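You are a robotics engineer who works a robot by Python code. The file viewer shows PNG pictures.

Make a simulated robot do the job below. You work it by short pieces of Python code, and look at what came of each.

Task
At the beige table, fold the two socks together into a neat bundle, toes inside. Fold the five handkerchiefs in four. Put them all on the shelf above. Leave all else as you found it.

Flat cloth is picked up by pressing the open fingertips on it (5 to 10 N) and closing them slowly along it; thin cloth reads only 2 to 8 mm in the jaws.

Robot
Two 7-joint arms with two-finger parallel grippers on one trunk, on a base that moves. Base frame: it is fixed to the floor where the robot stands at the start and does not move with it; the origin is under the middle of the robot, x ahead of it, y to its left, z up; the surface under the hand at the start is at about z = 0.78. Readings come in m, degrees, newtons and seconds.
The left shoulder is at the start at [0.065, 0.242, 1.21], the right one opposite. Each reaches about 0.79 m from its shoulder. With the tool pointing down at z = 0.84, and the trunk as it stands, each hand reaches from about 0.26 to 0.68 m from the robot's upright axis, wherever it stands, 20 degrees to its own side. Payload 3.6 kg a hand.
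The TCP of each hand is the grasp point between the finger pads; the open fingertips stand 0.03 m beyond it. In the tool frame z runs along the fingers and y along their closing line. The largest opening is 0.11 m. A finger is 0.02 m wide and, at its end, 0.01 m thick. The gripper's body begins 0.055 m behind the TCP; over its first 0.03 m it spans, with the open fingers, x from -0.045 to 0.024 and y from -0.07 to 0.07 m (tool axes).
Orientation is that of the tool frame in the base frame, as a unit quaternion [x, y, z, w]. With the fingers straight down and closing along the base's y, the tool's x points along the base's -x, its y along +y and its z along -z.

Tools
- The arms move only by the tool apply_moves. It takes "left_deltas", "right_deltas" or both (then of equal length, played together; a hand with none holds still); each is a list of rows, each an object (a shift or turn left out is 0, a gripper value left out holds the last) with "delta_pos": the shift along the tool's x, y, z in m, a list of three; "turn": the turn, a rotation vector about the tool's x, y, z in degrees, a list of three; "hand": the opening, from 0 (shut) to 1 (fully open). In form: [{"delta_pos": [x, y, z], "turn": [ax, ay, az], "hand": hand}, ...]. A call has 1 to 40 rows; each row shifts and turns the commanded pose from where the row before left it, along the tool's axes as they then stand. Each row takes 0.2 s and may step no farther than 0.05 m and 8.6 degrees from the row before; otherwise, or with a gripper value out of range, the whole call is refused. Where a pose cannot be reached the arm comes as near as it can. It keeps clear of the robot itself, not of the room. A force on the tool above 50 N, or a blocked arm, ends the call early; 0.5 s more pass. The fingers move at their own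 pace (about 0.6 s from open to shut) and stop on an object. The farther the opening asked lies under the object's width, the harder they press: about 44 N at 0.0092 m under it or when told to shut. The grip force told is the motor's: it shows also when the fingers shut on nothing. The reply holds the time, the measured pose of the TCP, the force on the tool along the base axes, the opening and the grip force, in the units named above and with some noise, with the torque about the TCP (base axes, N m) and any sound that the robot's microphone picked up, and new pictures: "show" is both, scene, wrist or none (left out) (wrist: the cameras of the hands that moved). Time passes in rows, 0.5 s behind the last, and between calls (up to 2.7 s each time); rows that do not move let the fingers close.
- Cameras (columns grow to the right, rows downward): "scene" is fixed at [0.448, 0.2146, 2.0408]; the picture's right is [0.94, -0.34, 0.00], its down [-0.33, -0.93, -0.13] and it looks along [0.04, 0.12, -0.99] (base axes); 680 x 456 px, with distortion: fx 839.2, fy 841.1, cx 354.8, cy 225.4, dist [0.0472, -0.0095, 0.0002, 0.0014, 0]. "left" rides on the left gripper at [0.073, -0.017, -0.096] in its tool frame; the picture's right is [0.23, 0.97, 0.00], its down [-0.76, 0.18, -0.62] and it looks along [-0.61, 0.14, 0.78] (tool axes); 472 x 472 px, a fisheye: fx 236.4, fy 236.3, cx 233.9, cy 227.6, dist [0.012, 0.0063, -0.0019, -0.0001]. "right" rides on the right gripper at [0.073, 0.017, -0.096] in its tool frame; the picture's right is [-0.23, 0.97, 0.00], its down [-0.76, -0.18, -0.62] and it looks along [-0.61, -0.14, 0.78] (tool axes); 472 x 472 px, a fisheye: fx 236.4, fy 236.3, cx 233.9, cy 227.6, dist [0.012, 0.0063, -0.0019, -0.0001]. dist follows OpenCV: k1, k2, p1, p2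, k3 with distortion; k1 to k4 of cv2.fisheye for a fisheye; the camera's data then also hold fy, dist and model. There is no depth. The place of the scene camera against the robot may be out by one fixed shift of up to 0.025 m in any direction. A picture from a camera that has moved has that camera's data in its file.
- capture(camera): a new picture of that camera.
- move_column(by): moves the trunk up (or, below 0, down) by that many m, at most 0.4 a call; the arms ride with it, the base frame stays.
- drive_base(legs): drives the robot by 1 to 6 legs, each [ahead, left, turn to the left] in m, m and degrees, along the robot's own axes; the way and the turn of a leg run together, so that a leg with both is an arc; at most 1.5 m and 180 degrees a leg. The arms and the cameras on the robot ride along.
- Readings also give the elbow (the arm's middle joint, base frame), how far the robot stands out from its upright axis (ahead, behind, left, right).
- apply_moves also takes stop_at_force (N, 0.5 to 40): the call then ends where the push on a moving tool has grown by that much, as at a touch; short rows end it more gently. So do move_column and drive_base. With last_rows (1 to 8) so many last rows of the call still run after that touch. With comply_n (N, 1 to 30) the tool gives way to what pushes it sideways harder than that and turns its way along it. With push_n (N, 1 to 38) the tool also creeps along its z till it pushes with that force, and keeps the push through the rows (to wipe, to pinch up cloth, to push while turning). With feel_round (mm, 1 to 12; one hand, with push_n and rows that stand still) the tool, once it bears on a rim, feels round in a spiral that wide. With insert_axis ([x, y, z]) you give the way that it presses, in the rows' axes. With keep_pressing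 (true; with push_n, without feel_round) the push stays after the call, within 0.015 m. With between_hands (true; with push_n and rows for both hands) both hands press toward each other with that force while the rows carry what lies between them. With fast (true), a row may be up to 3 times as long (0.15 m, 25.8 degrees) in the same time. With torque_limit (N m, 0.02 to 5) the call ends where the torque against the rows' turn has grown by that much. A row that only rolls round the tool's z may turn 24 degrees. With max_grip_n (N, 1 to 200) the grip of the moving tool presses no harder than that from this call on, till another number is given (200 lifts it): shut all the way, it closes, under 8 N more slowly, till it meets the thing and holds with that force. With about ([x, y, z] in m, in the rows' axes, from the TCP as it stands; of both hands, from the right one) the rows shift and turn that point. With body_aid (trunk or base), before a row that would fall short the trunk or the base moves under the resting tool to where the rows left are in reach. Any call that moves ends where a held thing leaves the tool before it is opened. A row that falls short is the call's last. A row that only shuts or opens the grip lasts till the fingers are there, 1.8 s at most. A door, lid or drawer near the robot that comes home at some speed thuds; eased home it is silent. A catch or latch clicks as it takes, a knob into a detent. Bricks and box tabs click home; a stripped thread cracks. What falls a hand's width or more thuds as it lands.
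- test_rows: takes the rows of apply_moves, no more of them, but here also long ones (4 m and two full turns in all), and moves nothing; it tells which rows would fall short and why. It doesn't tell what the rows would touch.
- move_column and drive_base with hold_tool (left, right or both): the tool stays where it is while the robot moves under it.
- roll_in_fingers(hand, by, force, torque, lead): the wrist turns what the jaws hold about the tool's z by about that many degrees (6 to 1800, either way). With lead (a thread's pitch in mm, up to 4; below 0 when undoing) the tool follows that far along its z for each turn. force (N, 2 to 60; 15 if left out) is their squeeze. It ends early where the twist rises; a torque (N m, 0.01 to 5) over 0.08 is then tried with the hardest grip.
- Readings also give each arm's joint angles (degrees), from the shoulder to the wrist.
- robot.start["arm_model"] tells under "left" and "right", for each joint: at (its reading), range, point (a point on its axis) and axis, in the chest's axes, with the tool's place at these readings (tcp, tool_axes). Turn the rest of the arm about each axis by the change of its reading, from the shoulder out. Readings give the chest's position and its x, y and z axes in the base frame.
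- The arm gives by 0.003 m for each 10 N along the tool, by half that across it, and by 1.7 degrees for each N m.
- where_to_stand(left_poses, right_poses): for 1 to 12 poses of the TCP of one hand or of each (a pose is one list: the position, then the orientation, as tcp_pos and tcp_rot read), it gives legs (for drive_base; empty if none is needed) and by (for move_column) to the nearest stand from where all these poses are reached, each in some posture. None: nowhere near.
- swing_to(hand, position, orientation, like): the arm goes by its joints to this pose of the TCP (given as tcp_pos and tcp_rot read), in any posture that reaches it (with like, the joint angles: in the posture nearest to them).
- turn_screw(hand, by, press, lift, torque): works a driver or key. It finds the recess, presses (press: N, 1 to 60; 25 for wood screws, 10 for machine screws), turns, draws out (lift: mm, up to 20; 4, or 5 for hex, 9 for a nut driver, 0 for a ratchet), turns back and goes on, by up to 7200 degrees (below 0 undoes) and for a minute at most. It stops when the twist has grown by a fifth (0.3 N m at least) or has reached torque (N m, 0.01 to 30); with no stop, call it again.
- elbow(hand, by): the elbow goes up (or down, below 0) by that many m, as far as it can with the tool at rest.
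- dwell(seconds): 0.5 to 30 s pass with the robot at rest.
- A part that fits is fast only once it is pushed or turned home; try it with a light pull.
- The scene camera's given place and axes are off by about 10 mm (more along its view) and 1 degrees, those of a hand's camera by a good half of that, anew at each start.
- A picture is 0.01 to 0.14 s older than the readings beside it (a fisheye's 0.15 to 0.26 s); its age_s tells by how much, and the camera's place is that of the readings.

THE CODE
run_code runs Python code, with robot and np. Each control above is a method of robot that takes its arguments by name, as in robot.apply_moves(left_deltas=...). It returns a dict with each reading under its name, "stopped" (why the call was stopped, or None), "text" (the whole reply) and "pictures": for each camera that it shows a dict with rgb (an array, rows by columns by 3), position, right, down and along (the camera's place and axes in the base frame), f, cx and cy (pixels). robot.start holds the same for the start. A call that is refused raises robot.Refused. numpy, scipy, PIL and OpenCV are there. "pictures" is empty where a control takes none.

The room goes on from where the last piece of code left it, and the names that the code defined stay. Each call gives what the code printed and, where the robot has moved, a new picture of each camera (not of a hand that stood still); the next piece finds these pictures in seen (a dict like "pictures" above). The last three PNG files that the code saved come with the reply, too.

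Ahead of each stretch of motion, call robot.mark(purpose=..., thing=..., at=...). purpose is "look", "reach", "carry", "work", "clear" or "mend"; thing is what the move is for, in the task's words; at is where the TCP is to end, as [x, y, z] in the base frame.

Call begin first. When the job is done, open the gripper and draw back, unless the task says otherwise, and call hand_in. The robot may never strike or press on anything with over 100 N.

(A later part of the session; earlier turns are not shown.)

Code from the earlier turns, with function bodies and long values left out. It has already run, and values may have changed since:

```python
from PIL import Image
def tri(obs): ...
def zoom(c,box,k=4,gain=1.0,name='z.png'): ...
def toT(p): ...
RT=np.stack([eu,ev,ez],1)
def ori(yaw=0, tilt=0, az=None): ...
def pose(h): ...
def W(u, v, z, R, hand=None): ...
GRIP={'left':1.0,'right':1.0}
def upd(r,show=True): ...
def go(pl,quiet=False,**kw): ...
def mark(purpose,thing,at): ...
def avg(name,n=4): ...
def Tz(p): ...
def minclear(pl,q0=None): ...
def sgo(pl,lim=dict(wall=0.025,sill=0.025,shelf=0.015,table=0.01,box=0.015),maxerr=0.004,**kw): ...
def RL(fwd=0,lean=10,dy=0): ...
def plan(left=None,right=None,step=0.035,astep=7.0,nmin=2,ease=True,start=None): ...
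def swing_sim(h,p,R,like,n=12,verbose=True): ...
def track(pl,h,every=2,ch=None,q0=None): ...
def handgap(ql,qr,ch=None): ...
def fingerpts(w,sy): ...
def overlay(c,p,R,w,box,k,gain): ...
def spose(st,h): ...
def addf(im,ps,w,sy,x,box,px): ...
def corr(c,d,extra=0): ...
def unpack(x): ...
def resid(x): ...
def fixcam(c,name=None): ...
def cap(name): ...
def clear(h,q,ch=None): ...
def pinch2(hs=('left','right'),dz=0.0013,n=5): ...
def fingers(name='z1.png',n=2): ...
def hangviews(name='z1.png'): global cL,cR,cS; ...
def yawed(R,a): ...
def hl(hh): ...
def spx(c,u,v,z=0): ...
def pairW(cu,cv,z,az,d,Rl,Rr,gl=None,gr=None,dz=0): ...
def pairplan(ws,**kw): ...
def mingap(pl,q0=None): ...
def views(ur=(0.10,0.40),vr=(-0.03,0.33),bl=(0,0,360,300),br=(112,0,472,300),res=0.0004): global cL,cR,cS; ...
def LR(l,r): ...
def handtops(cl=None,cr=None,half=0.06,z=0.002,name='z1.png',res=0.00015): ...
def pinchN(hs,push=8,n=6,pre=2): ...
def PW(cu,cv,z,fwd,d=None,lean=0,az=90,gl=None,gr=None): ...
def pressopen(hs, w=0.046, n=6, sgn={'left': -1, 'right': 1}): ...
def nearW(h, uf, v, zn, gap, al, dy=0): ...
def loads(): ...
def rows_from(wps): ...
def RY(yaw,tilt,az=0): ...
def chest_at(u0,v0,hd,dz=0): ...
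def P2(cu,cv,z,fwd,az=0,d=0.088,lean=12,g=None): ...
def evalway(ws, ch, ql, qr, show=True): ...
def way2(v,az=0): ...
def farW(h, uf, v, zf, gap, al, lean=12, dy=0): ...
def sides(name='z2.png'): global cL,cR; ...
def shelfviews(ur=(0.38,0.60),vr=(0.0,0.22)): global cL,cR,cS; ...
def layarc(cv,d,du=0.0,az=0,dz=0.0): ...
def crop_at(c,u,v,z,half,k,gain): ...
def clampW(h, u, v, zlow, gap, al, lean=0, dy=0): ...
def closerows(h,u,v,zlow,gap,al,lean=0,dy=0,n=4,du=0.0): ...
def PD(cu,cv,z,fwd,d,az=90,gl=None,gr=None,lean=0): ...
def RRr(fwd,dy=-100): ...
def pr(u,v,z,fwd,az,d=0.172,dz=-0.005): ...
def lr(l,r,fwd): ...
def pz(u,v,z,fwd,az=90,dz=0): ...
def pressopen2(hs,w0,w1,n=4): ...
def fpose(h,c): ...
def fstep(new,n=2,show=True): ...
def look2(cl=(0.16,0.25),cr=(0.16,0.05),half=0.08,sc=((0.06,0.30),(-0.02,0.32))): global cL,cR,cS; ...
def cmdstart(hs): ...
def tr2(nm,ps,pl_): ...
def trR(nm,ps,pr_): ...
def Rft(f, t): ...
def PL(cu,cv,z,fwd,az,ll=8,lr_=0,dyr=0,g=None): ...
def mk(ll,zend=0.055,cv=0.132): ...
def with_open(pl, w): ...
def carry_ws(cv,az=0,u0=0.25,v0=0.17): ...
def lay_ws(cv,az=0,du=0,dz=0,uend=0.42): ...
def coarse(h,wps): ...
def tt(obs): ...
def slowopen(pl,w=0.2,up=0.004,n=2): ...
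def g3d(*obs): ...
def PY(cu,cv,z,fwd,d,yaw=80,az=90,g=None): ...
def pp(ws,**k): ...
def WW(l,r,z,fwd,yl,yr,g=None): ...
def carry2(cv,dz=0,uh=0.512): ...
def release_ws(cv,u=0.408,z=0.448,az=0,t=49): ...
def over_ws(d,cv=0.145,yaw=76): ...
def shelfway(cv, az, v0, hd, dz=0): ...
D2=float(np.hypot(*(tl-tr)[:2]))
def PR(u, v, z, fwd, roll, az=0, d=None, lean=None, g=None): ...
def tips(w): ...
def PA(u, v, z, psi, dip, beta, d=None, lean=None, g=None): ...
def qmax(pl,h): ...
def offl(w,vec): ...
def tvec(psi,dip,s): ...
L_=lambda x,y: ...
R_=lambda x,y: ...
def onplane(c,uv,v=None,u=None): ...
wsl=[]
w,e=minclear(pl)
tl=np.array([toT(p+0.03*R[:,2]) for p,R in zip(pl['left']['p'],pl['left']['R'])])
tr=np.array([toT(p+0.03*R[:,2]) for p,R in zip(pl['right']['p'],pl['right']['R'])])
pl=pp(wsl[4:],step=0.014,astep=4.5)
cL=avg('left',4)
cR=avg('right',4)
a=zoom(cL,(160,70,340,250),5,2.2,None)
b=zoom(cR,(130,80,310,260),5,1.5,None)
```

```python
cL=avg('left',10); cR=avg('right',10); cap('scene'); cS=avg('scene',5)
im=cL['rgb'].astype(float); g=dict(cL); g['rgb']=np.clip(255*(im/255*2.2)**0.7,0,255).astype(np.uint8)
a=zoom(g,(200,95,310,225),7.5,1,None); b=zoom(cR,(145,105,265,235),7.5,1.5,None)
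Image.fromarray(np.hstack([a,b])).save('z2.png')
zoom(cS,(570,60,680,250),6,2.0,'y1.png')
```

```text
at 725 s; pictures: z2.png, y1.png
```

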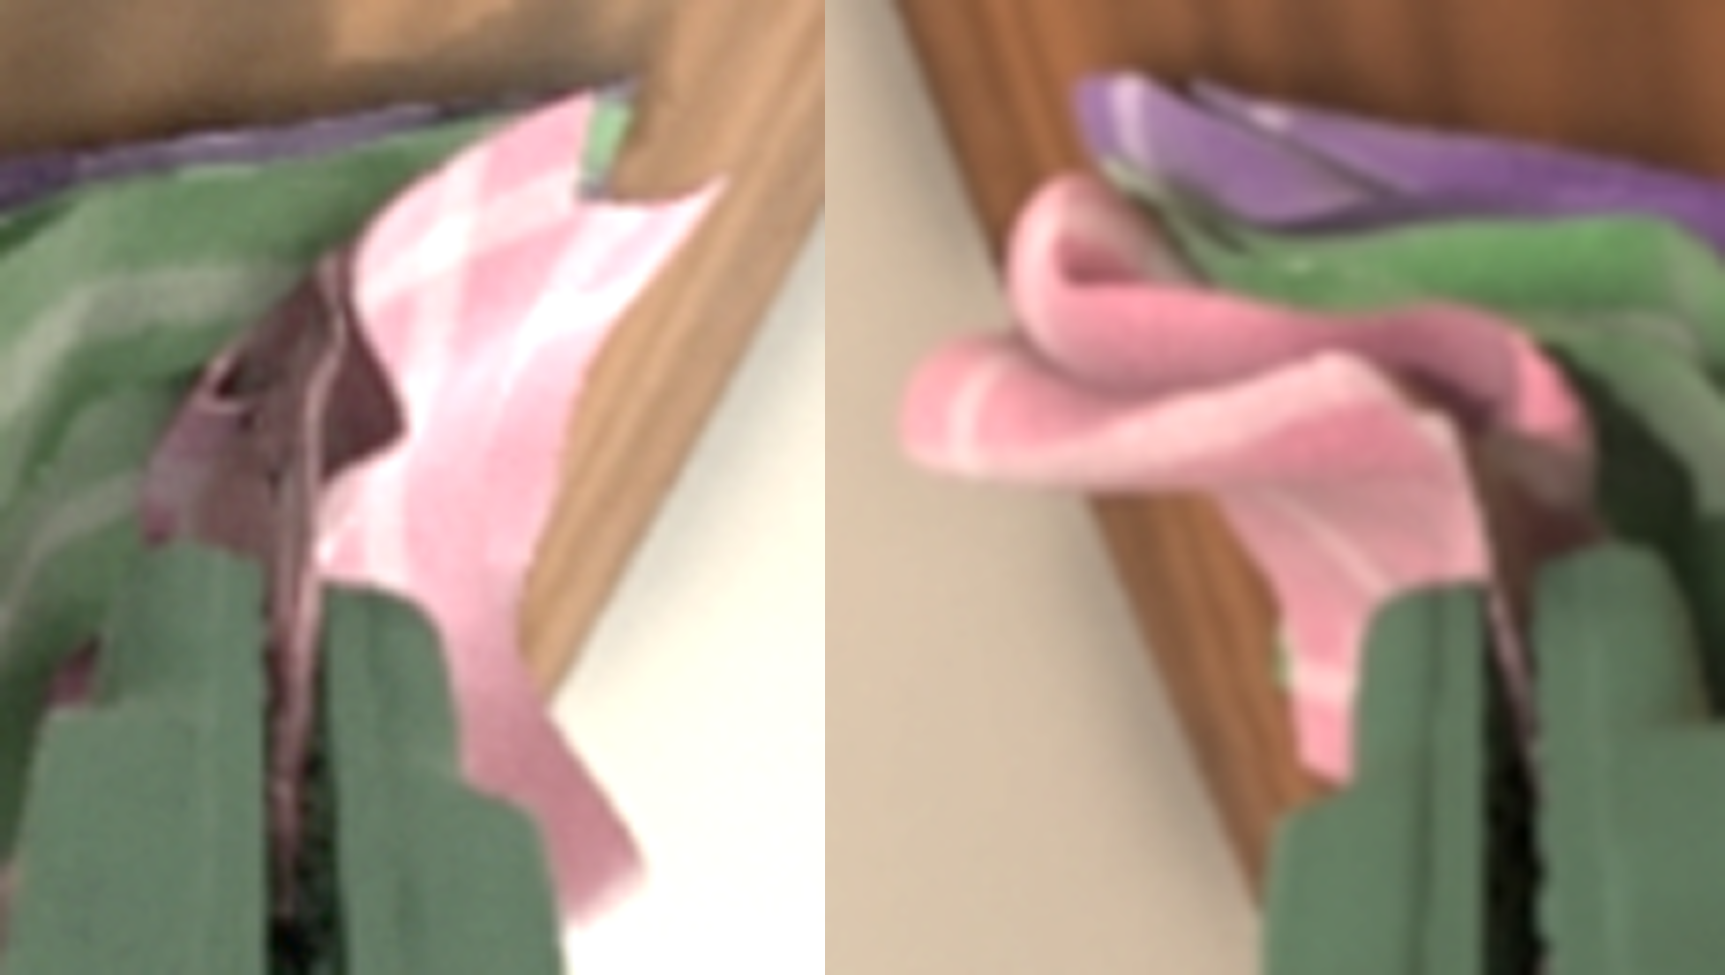

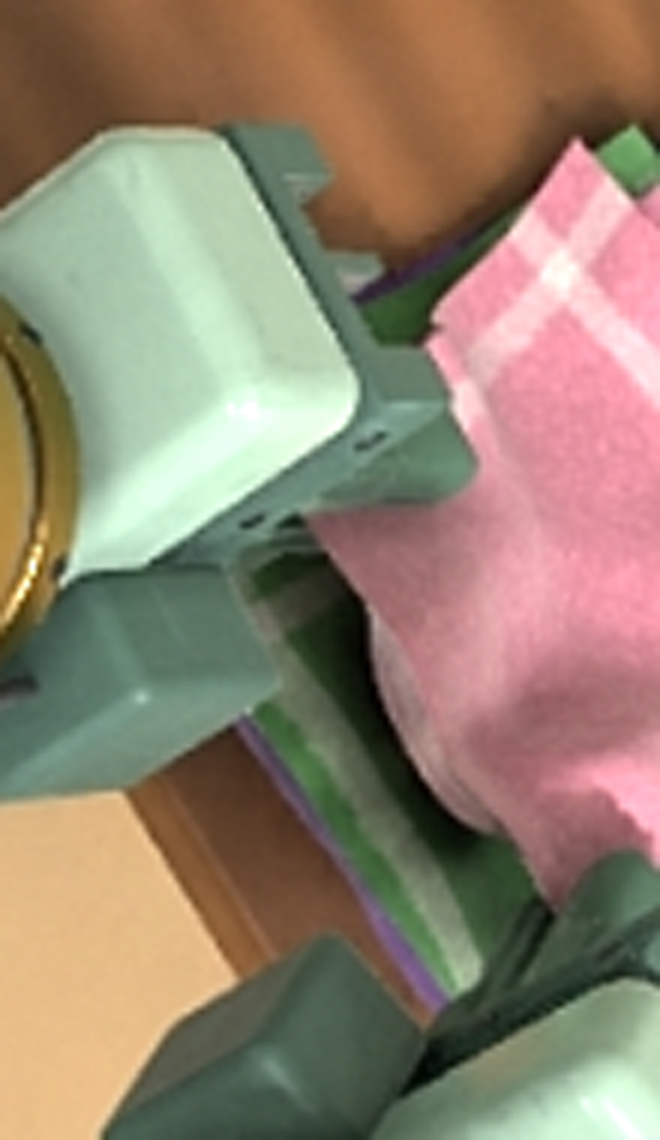

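```python
def ol(w,phi,s=0.017): return offl(w,(s*np.sin(np.radians(phi)),0,-s*np.cos(np.radians(phi))))
wd=[ol(PR(0.412,0.207,0.51,53,3,0,d=D2-0.001),60),ol(PR(0.425,0.205,0.56,62,2,0,d=D2-0.001),25),ol(PR(0.41,0.20,0.612,67,0,0,d=D2-0.001),3),ol(PR(0.315,0.16,0.59,62,0,0,d=D2-0.001),0),ol(PR(0.28,0.11,0.42,46,0,0,d=D2-0.001),0),ol(PR(0.27,0.09,0.26,22,0,0,d=D2-0.001),0)]
pl=pp(wd,step=0.035,astep=7); w,e=minclear(pl); print(len(pl['left']['rows']),w,e,qmax(pl,'left'))
mark('mend','pink handkerchief',wd[-1][1][0])
r=sgo(pl)
cap('scene'); cS=avg('scene',3); cL=avg('left',5); cR=avg('right',5)
a=zoom(cL,(120,70,330,280),4.3,2.4,None); b=zoom(cR,(150,60,360,270),4.3,1.7,None)
Image.fromarray(np.hstack([a,b])).save('z2.png')
```

```text
19 {'wall': (0.118, 'upper', 'left'), 'sill': (0.127, 'upper', 'left'), 'shelf': (0.062, 'body', 'left'), 'box': (0.238, 'finger', 'right'), 'table': (0.191, 'upper', 'left')} 0.00020307700917178596 [96, 26, 45, 129, 117, 154, 40]
  | left joints allow a turn about the tool's z of: [210.0, -150.0]
  | right joints allow a turn about the tool's z of: [140.0, -210.0]
  | stops so far: 1
left tip [0.2698 0.1725 0.2429] w 0.003 F [-0.3, -0.1, 0.0] elbowT [0.126 0.466 1.081] q [70, 27, -54, 120, 105, -130, 29]
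right tip [0.2689 0.0896 0.2593] w 0.0024 F [0.2, 0.2, 0.6] elbowT [ 0.161 -0.24   1.178] q [92, 24, -76, 114, 103, -108, 30]
at 730 s; pictures: scene, right, left, z2.png
```

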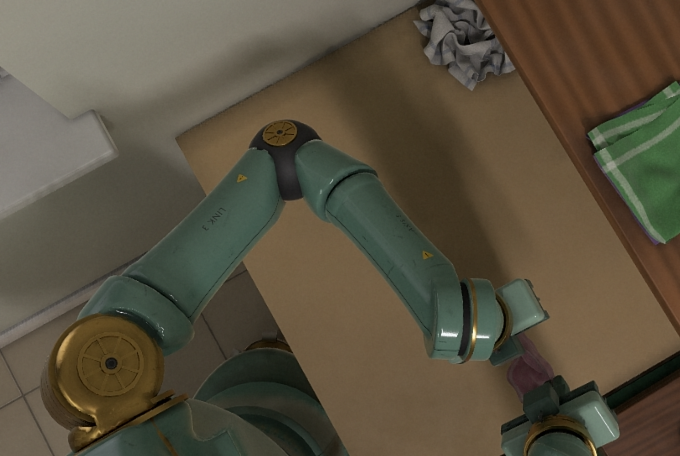

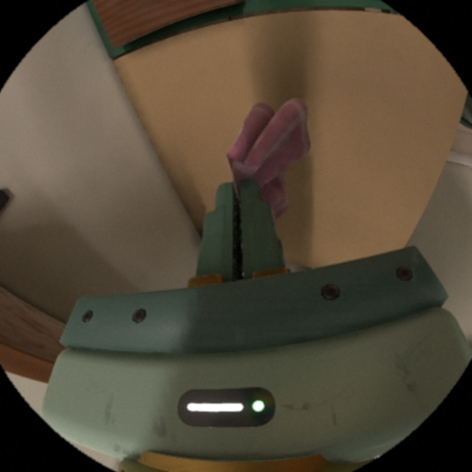

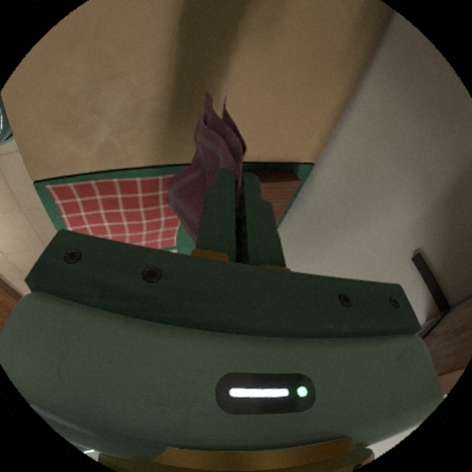

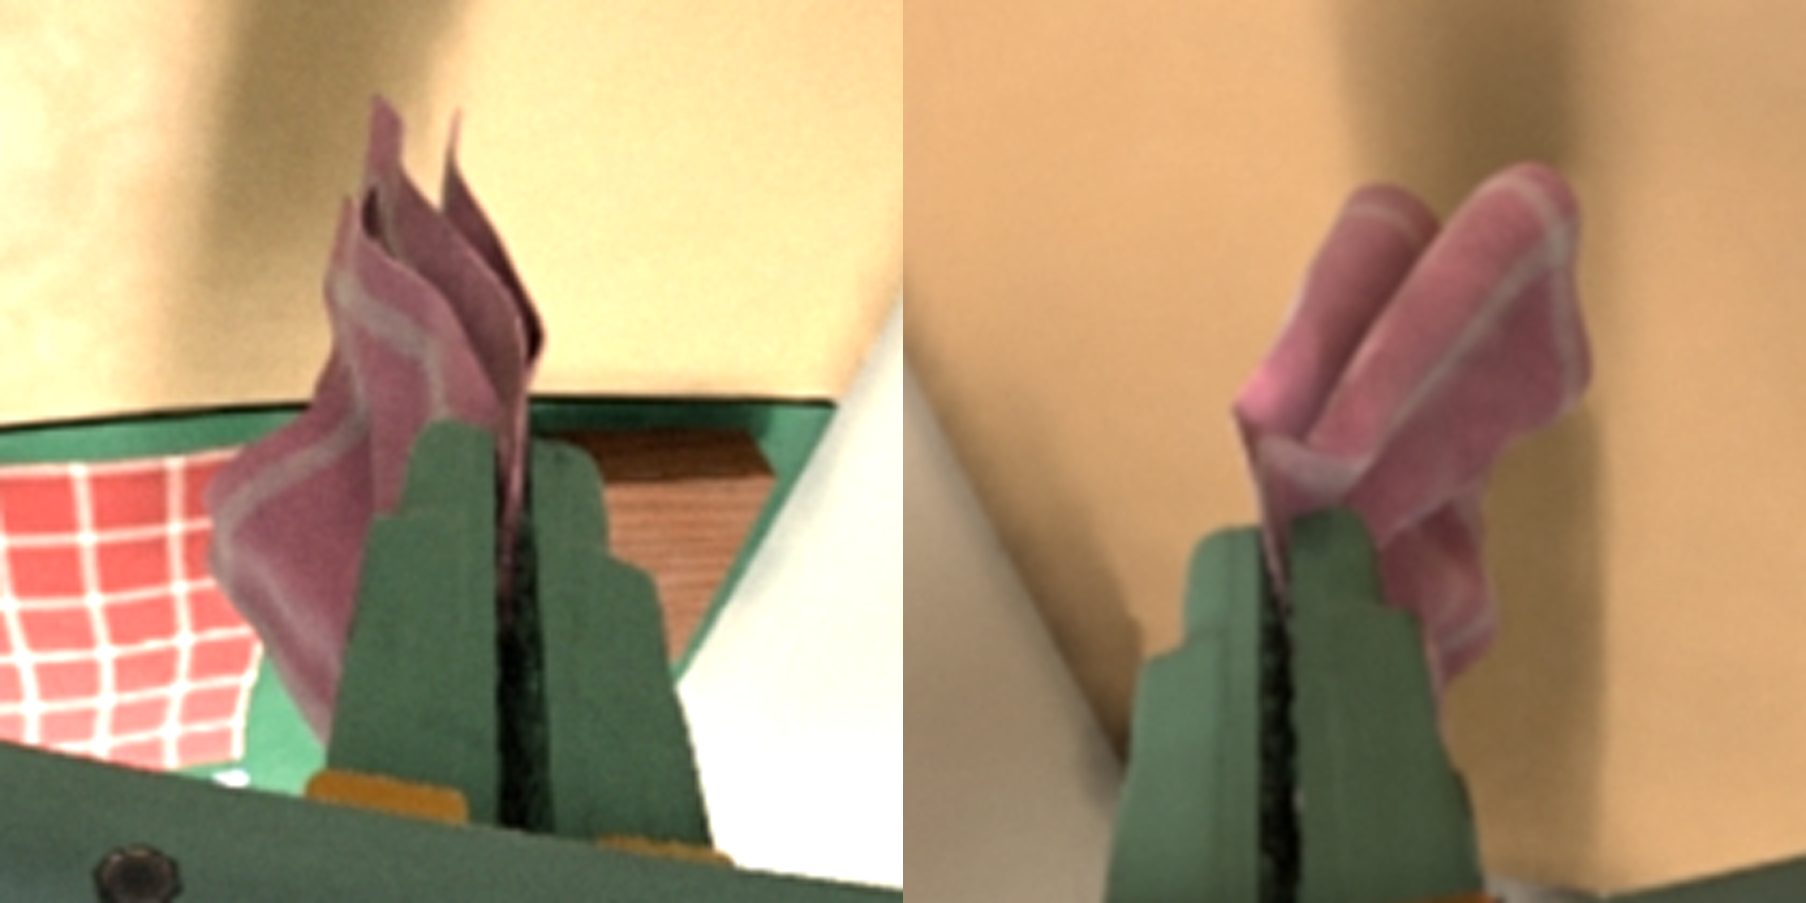

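```python
wl=[W(0.268,0.182,0.252,RL(22,16),0.25),W(0.262,0.205,0.225,RL(20,26),0.25),W(0.262,0.20,0.17,RL(18,36),0.25)]
pl=plan(wl,None,step=0.02,astep=6); w,e=minclear(pl); print(len(pl['left']['rows']),w,e,qmax(pl,'left'),mingap(pl))
pl['left']['rows']=[{'hand':0.2}]+pl['left']['rows']
for x in pl['left']['rows'][1:]: x['hand']=0.25
assert min(w['wall'][0],w['sill'][0])>0.025
mark('mend','pink handkerchief',wl[-1][0])
r=go(pl)
cL=avg('left',5); cR=avg('right',5)
a=zoom(cL,(120,100,350,330),3.9,2.4,None); b=zoom(cR,(130,40,360,270),3.9,1.7,None)
Image.fromarray(np.hstack([a,b])).save('z2.png')
```

```text
7 {'wall': (0.076, 'upper', 'left'), 'sill': (0.033, 'upper', 'left'), 'shelf': (0.07, 'body', 'left'), 'box': (0.254, 'finger', 'left'), 'table': (0.121, 'upper', 'left')} 4.531537594969886e-05 [70, 34, 54, 124, 106, 130, 29] (0.034, 'body', 'body')
  | left joints allow a turn about the tool's z of: [160.0, -180.0]
  | stops so far: 1
left tip [0.2614 0.1997 0.1699] w 0.0281 F [0.1, -0.5, -0.5] elbowT [0.017 0.49  0.97 ] q [36, 30, -26, 120, 95, -106, -13]
right tip [0.2688 0.0897 0.2599] w 0.0024 F [0.3, 0.1, 0.7] elbowT [ 0.161 -0.24   1.178] q [92, 24, -76, 115, 103, -108, 30]
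at 732 s; pictures: scene, left, z2.png
```

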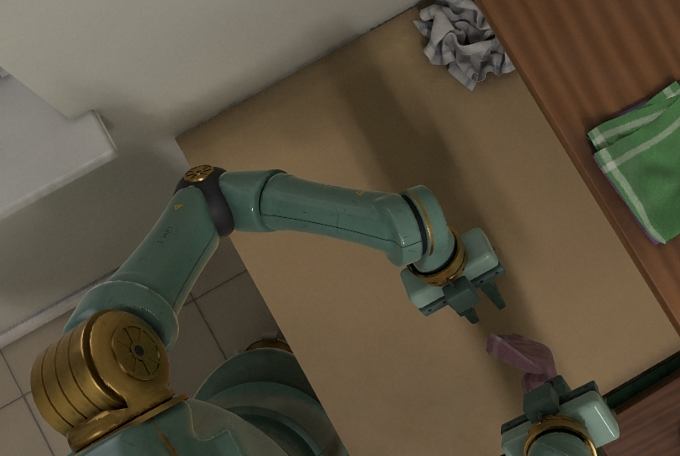

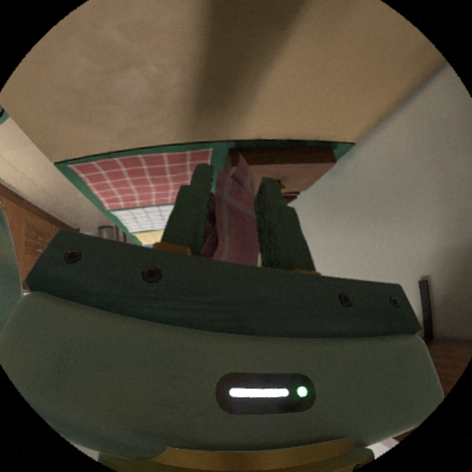

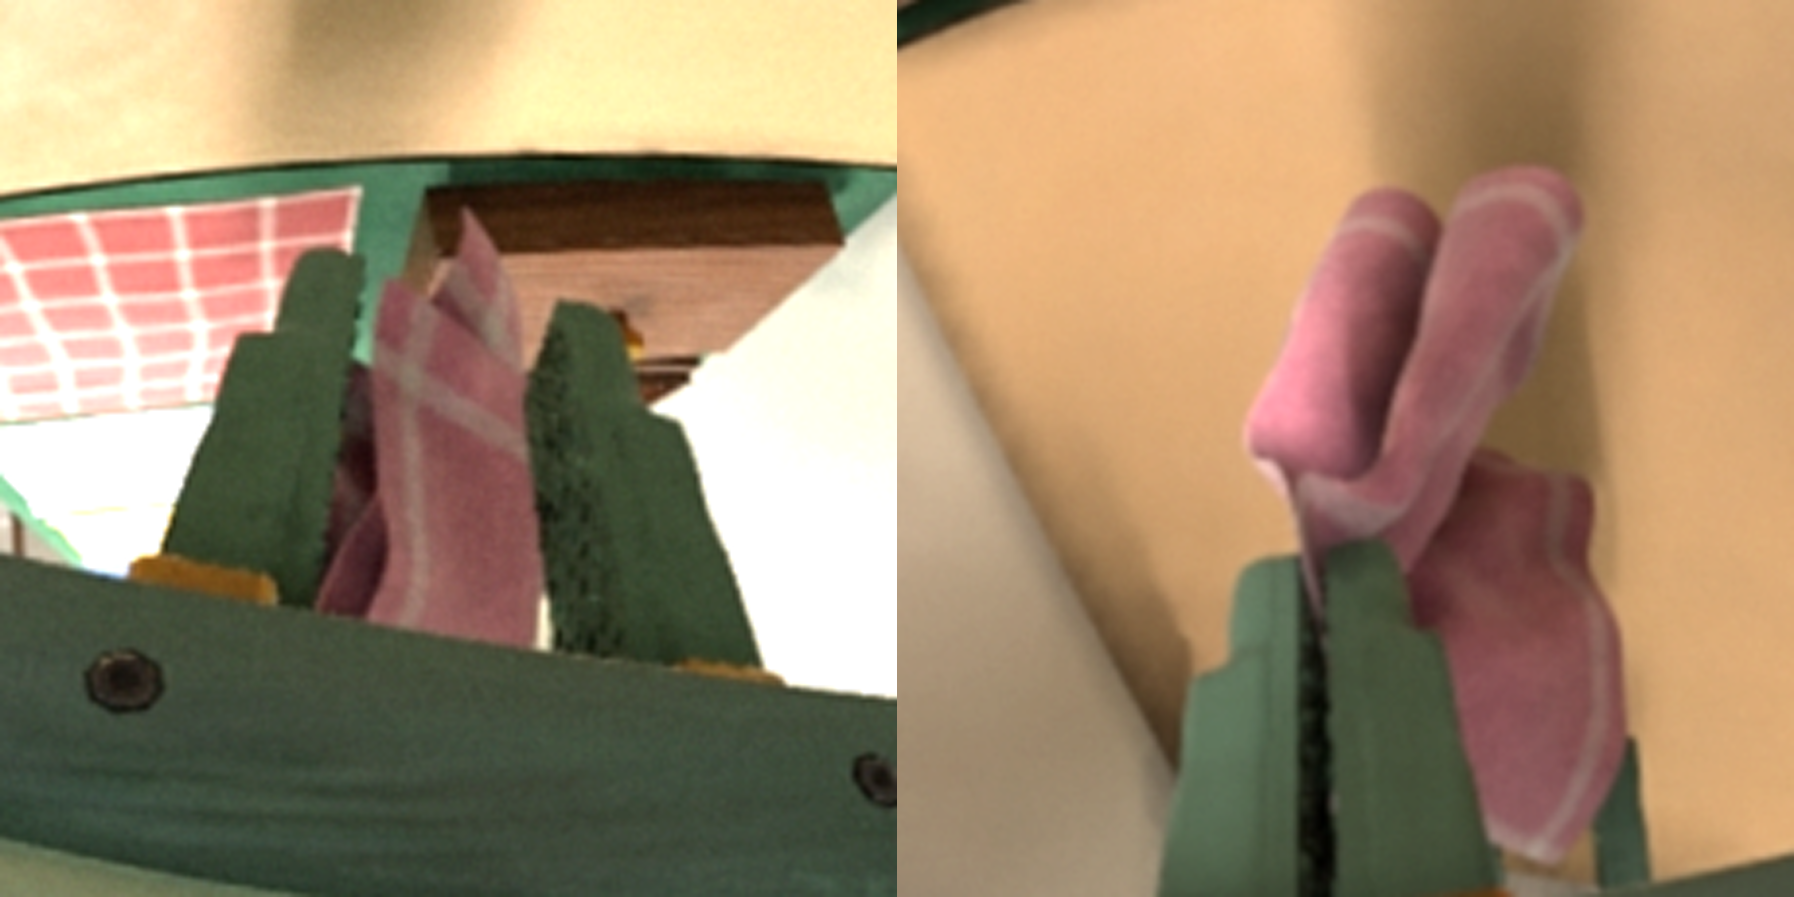

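```python
L_=lambda x,y:(cL,(120+x/3.9,100+y/3.9))
print(Tz(cL['position']).round(3))
tr=Tz(pose('right')[0]+0.03*pose('right')[1][:,2])
for nm,p in [('inner far',(465,208)),('its cross',(490,320)),('outer far',(388,280)),('its cross',(407,378))]:
    print(nm)
    for v in (0.10,0.12,0.14,0.16):
        q=onplane(*L_(*p),v=v); print('  ',q,np.linalg.norm(q-tr).round(3))
cap('scene'); cS=avg('scene',5); zoom(cS,(440,280,600,420),7,2.4,'y1.png')
```

```text
[0.227 0.33  0.227]
inner far
   [0.301 0.1   0.086] 0.177
   [0.294 0.12  0.099] 0.166
   [0.288 0.14  0.111] 0.158
   [0.281 0.16  0.123] 0.154
its cross
   [0.301 0.1   0.124] 0.14
   [0.295 0.12  0.133] 0.133
   [0.288 0.14  0.142] 0.13
   [0.282 0.16  0.151] 0.13
outer far
   [0.274 0.1   0.109] 0.151
   [0.27  0.12  0.119] 0.144
   [0.266 0.14  0.129] 0.14
   [0.262 0.16  0.14 ] 0.139
its cross
   [0.275 0.1   0.139] 0.121
   [0.271 0.12  0.147] 0.117
   [0.266 0.14  0.154] 0.117
   [0.262 0.16  0.162] 0.121
at 732 s; pictures: y1.png
```

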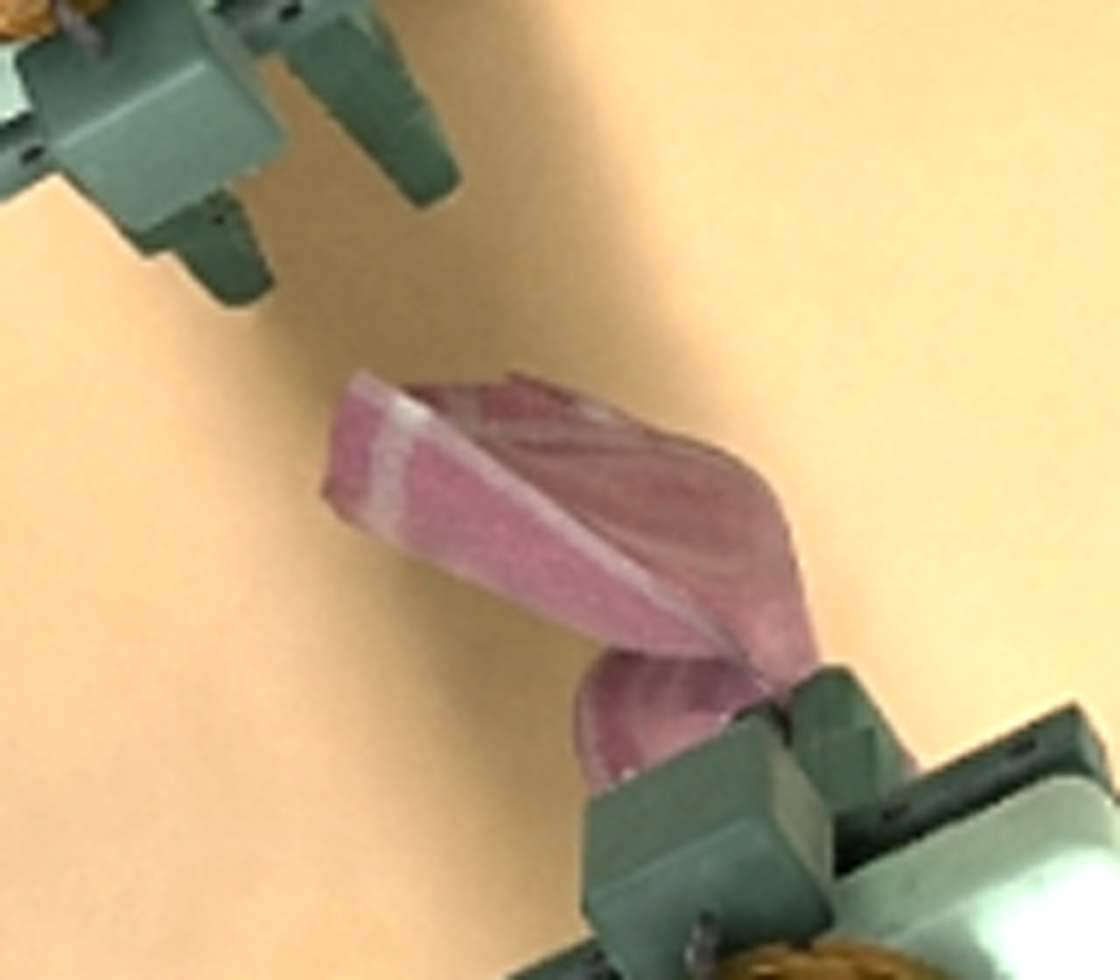

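```python
S_=lambda x,y:(cS,(440+(x+0.5)/7-0.5,280+(y+0.5)/7-0.5))
for nm,p in [('inner far',(465,208)),('outer far',(388,280))]:
    print(nm,tt([L_(*p),S_(510,372)]),tt([L_(*p),S_(400,385)]))
print('cross',tt([L_(490,320),S_(595,410)]),tt([L_(407,378),S_(462,428)]))
```

```text
inner far (array([0.2823, 0.1513, 0.1177]), array([0.0019, 0.0019])) (array([0.2701, 0.1619, 0.1244]), array([0.0103, 0.0103]))
outer far (array([0.2704, 0.1518, 0.1361]), array([0.0069, 0.0069])) (array([0.2596, 0.1612, 0.1401]), array([0.0019, 0.0019]))
cross (array([0.2875, 0.1396, 0.1415]), array([0.0009, 0.0009])) (array([0.2626, 0.1505, 0.1582]), array([0.0017, 0.0017]))
at 732 s; pictures: none, as the robot has not moved
```

```python
for az,t in [(-55,62),(-45,62),(-55,55),(-35,62)]:
    Rc=ori(az,t); f=RT.T@Rc[:,2]; tC=np.array([0.283,0.149,0.125])+0.008*f
    wl=[W(*(tC-0.035*f),Rc,0.25),W(*tC,Rc,0.25)]
    pl=plan(wl,None,step=0.02,astep=6); w,e=minclear(pl); print(az,t,len(pl['left']['rows']),w,round(e,4),qmax(pl,'left'),mingap(pl)); track(pl,'left',len(pl['left']['rows']))
```

```text
-55 62 12 {'wall': (0.09, 'upper', 'left'), 'sill': (0.028, 'upper', 'left'), 'shelf': (0.113, 'body', 'left'), 'box': (0.172, 'finger', 'left'), 'table': (0.068, 'upper', 'left')} 0.0002 [36, 30, 26, 124, 95, 105, 13] (0.12, 'body', 'body')
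0 [  36.   30.  -26.  120.   95. -105.  -13.] [0.017 0.49  0.97 ] 0.034 0.09 0.0
12 [ 14.  11. -16. 115.  68. -76. -12.] [-0.077  0.394  0.897] 0.126 0.186 0.0002
-45 62 14 {'wall': (0.09, 'upper', 'left'), 'sill': (0.028, 'upper', 'left'), 'shelf': (0.113, 'body', 'left'), 'box': (0.169, 'finger', 'left'), 'table': (0.072, 'fore', 'left')} 0.0002 [36, 30, 26, 128, 95, 105, 13] (0.108, 'body', 'body')
0 [  36.   30.  -26.  120.   95. -105.  -13.] [0.017 0.49  0.97 ] 0.034 0.09 0.0
14 [  9.   7. -17. 120.  52. -72.  -4.] [-0.099  0.373  0.89 ] 0.142 0.207 0.0001
-55 55 11 {'wall': (0.09, 'upper', 'left'), 'sill': (0.029, 'upper', 'left'), 'shelf': (0.113, 'body', 'left'), 'box': (0.172, 'finger', 'left'), 'table': (0.064, 'upper', 'left')} 0.0002 [36, 30, 26, 124, 95, 105, 13] (0.106, 'body', 'body')
0 [  36.   30.  -26.  120.   95. -105.  -13.] [0.017 0.49  0.97 ] 0.034 0.09 0.0
11 [ 19.  14. -21. 116.  66. -83.  -0.] [-0.052  0.408  0.905] 0.111 0.172 0.0
-35 62 16 {'wall': (0.09, 'upper', 'left'), 'sill': (0.029, 'upper', 'left'), 'shelf': (0.113, 'body', 'left'), 'box': (0.166, 'finger', 'left'), 'table': (0.078, 'upper', 'left')} 0.0002 [36, 30, 26, 132, 95, 105, 13] (0.097, 'body', 'body')
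0 [  36.   30.  -26.  120.   95. -105.  -13.] [0.017 0.49  0.97 ] 0.034 0.09 0.0
16 [  6.   3. -20. 122.  36. -70.   5.] [-0.118  0.35   0.887] 0.16 0.23 0.0001
at 732 s; pictures: none, as the robot has not moved
```

```python
Rc=ori(-55,60); f=RT.T@Rc[:,2]; tC=np.array([0.283,0.149,0.125])+0.008*f
wl=[W(0.260,0.19,0.155,ori(-68,48),0.25),W(*(tC-0.03*f),Rc,0.25)]
pl=plan(wl,None,step=0.02,astep=7)
mark('mend','pink handkerchief',wl[-1][0])
r=sgo(pl)
cL=avg('left',5); cap('scene'); cS=avg('scene',4)
a=zoom(cL,(150,90,330,270),5,2.4,None); b=zoom(cS,(450,280,580,410),6.93,2.4,None)
Image.fromarray(np.hstack([a[:900],b[:900]])).save('z2.png'); print(Tz(cL['position']))
```

```text
| left joints allow a turn about the tool's z of: [310.0, -150.0]
  | stops so far: 1
left tip [0.2724 0.1657 0.1359] w 0.0281 F [-0.1, -1.0, -0.6] elbowT [-0.076  0.426  0.904] q [14, 17, -16, 121, 71, -79, -5]
right tip [0.2689 0.0895 0.2597] w 0.0024 F [0.5, 0.2, 1.0] elbowT [ 0.161 -0.24   1.178] q [92, 24, -76, 115, 103, -108, 30]
[0.17706115 0.27581477 0.14293937]
at 735 s; pictures: scene, left, z2.png
```

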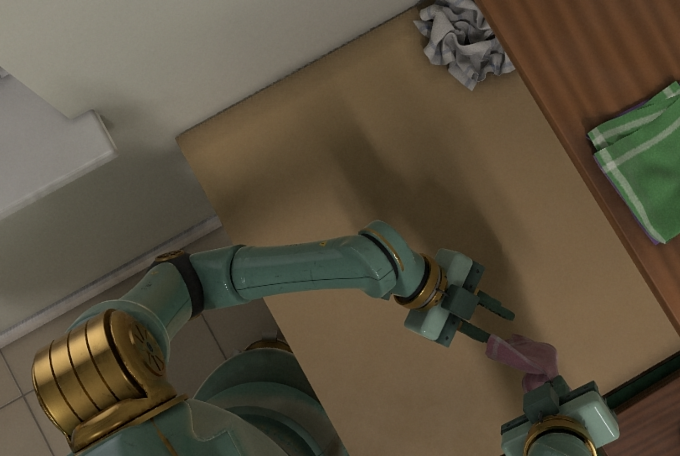

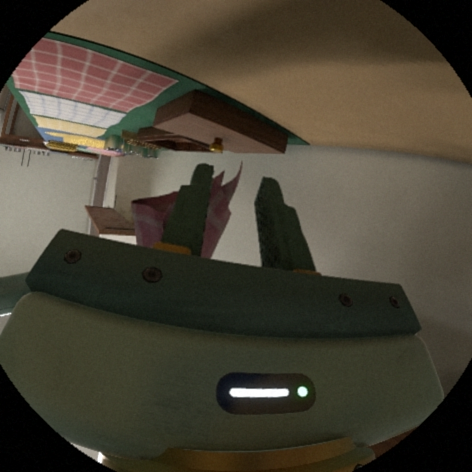

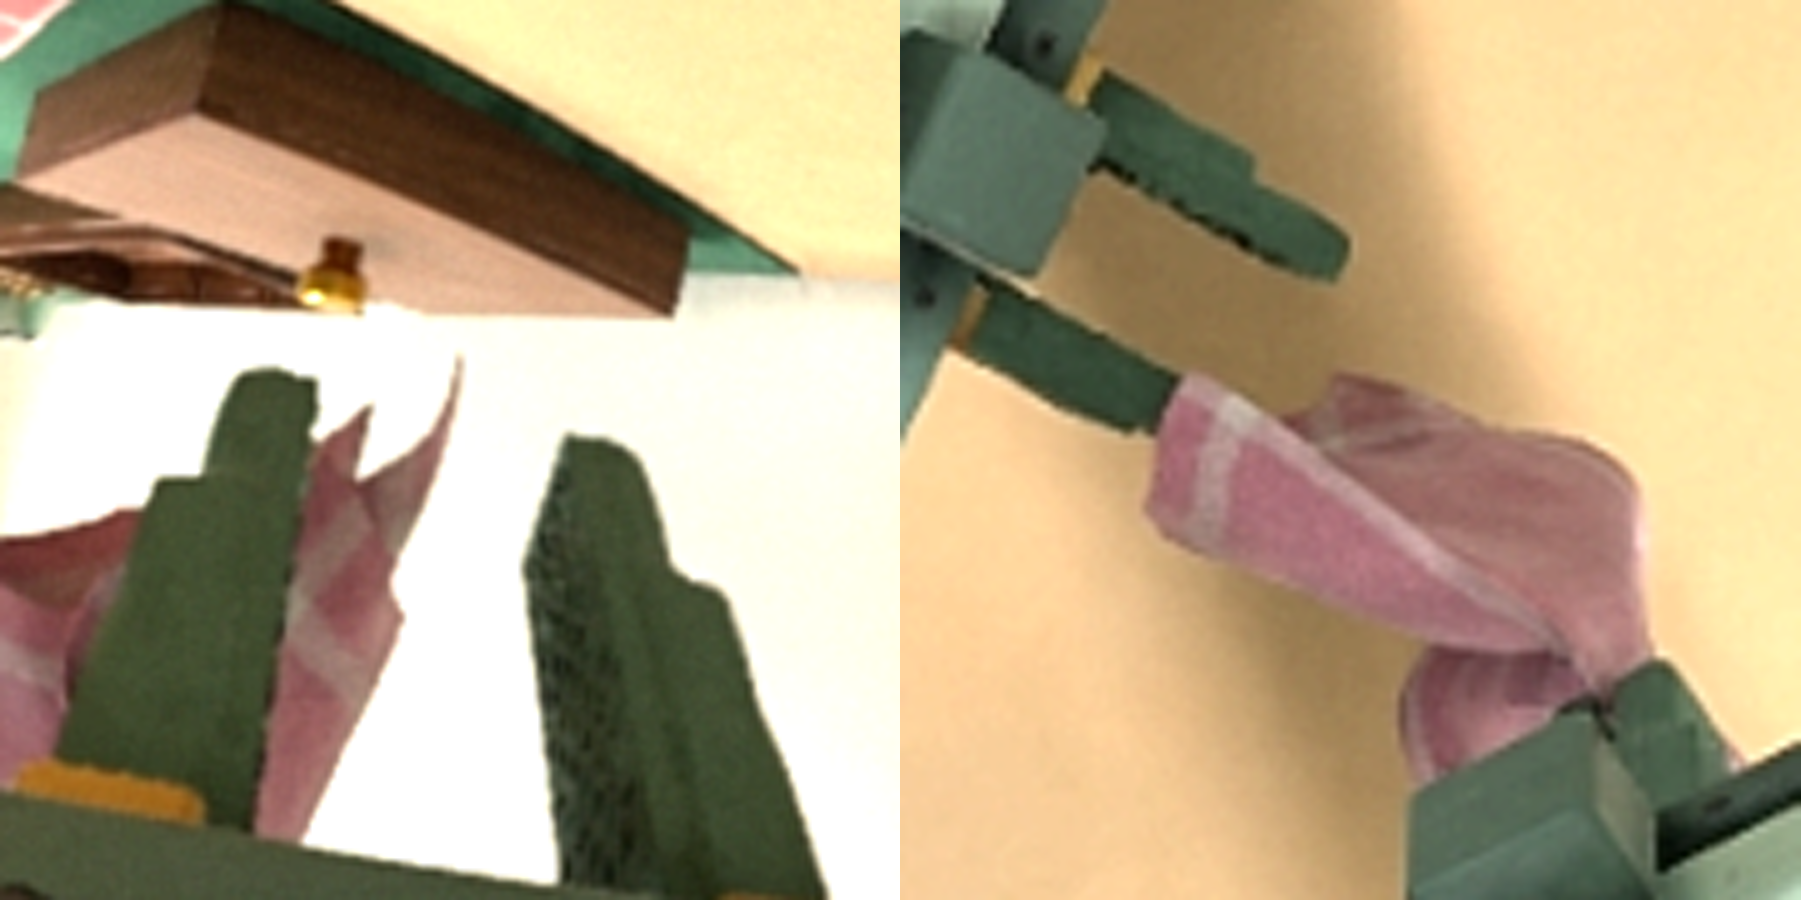

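```python
L_=lambda x,y:(cL,(150+(x+.5)/5-.5,90+(y+.5)/5-.5)); S_=lambda x,y:(cS,(450+(x-900+0.5)/6.93-0.5,280+(y+0.5)/6.93-0.5))
p0,R0=pose('left'); tip0=p0+0.03*R0[:,2]
def intool(obs):
    p,e=tri(obs); return (R0.T@(p-tip0)).round(4),Tz(p).round(3),np.round(e,4)
print('inner tip',intool([L_(458,355),S_(1335,375)]))
print('outer tip',intool([L_(370,405),S_(1282,415)]))
print('far fingertip check',intool([L_(566,436),S_(1335,280)]))
```

```text
inner tip (array([ 0.0076, -0.0002,  0.0241]), array([0.282, 0.152, 0.117]), array([0.0029, 0.0029]))
outer tip (array([ 0.0027, -0.0116,  0.0125]), array([0.268, 0.151, 0.127]), array([0.0035, 0.0035]))
far fingertip check (array([0.0047, 0.0152, 0.0118]), array([0.289, 0.168, 0.126]), array([0.0026, 0.0026]))
at 735 s; pictures: none, as the robot has not moved
```

```python
rows=[{'delta_pos':[0.002,0.008,0]},{'delta_pos':[0.001,0.007,0.003]},{'delta_pos':[0,0,0.008]},{'delta_pos':[0,-0.001,0.007]},{'delta_pos':[0,-0.007,0.001],'hand':0.2},{'delta_pos':[-0.001,-0.006,0.003]},{'delta_pos':[-0.001,-0.001,0.008]},{'delta_pos':[-0.001,0,0.004]}]
mark('mend','pink handkerchief',p0+R0@np.array([0,0,0.034]))
r=upd(robot.apply_moves(left_deltas=rows)); GRIP['left']=0.2
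cL=avg('left',5); cap('scene'); cS=avg('scene',4)
a=zoom(cL,(170,120,310,260),6.43,2.6,None); b=zoom(cS,(460,290,570,400),8.2,2.4,None)
Image.fromarray(np.hstack([a[:900],b[:900]])).save('z2.png')
```

```text
| left joints allow a turn about the tool's z of: [320.0, -100.0]
  | stops so far: 1
left tip [0.2892 0.1411 0.1192] w 0.022 F [-0.2, -0.3, -0.8] elbowT [-0.065  0.406  0.901] q [16, 13, -19, 115, 67, -76, -8]
right tip [0.2689 0.0897 0.2598] w 0.0024 F [0.5, 0.2, 0.8] elbowT [ 0.161 -0.24   1.178] q [92, 24, -76, 115, 103, -108, 30]
at 737 s; pictures: scene, left, z2.png
```

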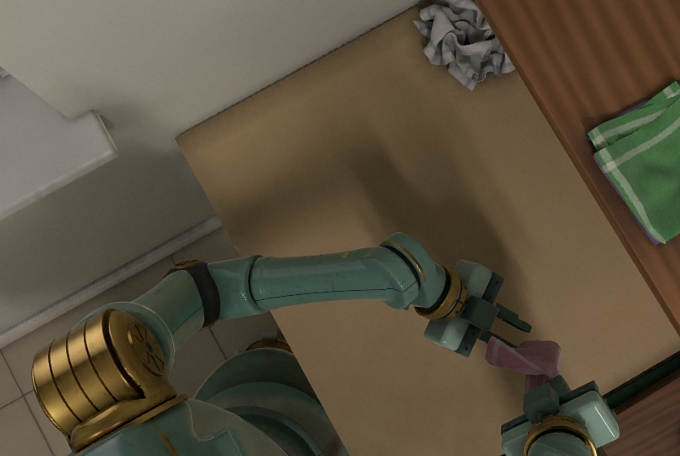

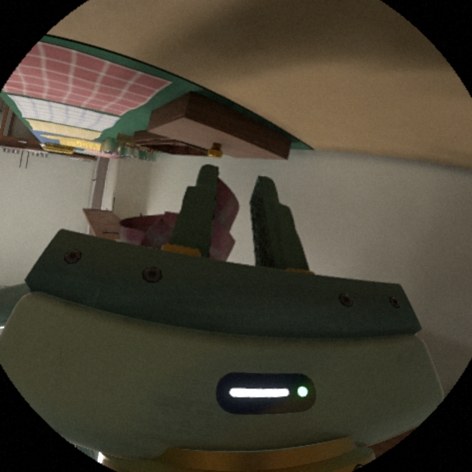

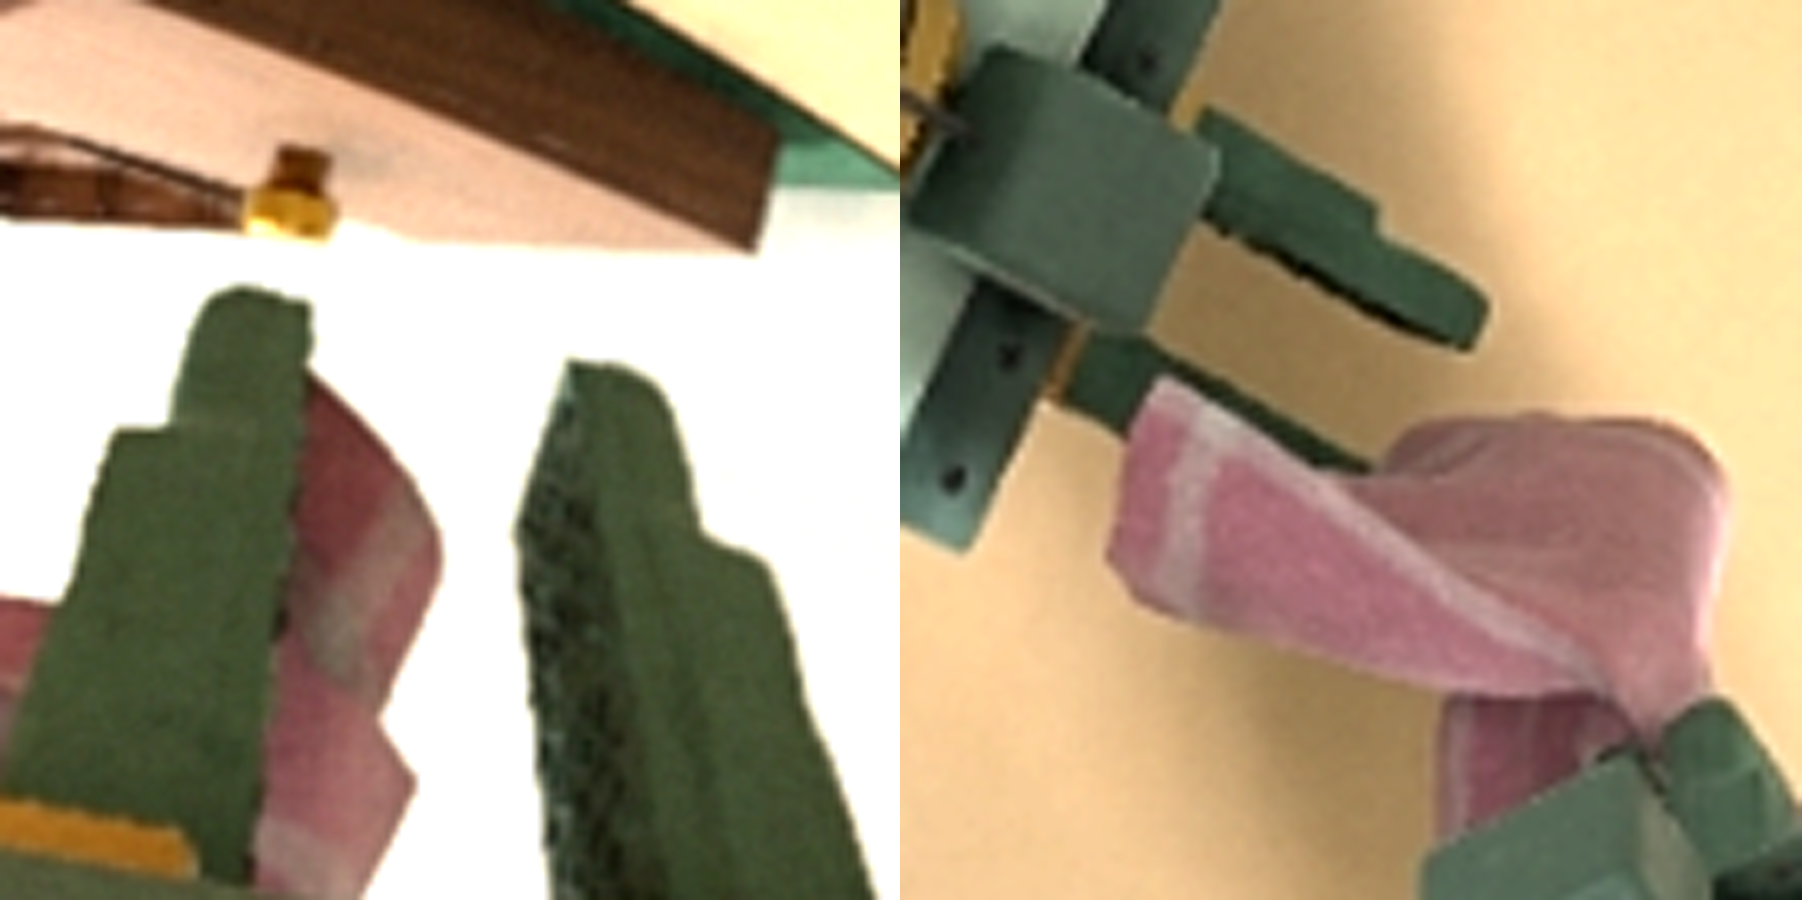

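```python
rows=[{'delta_pos':[0.001,0,-0.007]},{'delta_pos':[0.001,-0.001,-0.006]},{'delta_pos':[0,-0.004,-0.001]}]
r=upd(robot.apply_moves(left_deltas=rows))
cL=avg('left',5); cap('scene'); cS=avg('scene',4)
a=zoom(cL,(170,120,310,260),6.43,2.6,None); b=zoom(cS,(460,290,570,400),8.2,2.4,None)
Image.fromarray(np.hstack([a[:900],b[:900]])).save('z2.png')
```

```text
| left joints allow a turn about the tool's z of: [310.0, -110.0]
  | stops so far: 1
left tip [0.2773 0.149  0.1242] w 0.022 F [0.1, -0.6, -0.7] elbowT [-0.075  0.411  0.9  ] q [14, 14, -18, 118, 68, -78, -7]
right tip [0.2688 0.0897 0.2597] w 0.0024 F [0.4, 0.4, 0.7] elbowT [ 0.161 -0.24   1.178] q [92, 24, -76, 115, 103, -108, 30]
at 738 s; pictures: scene, left, z2.png
```

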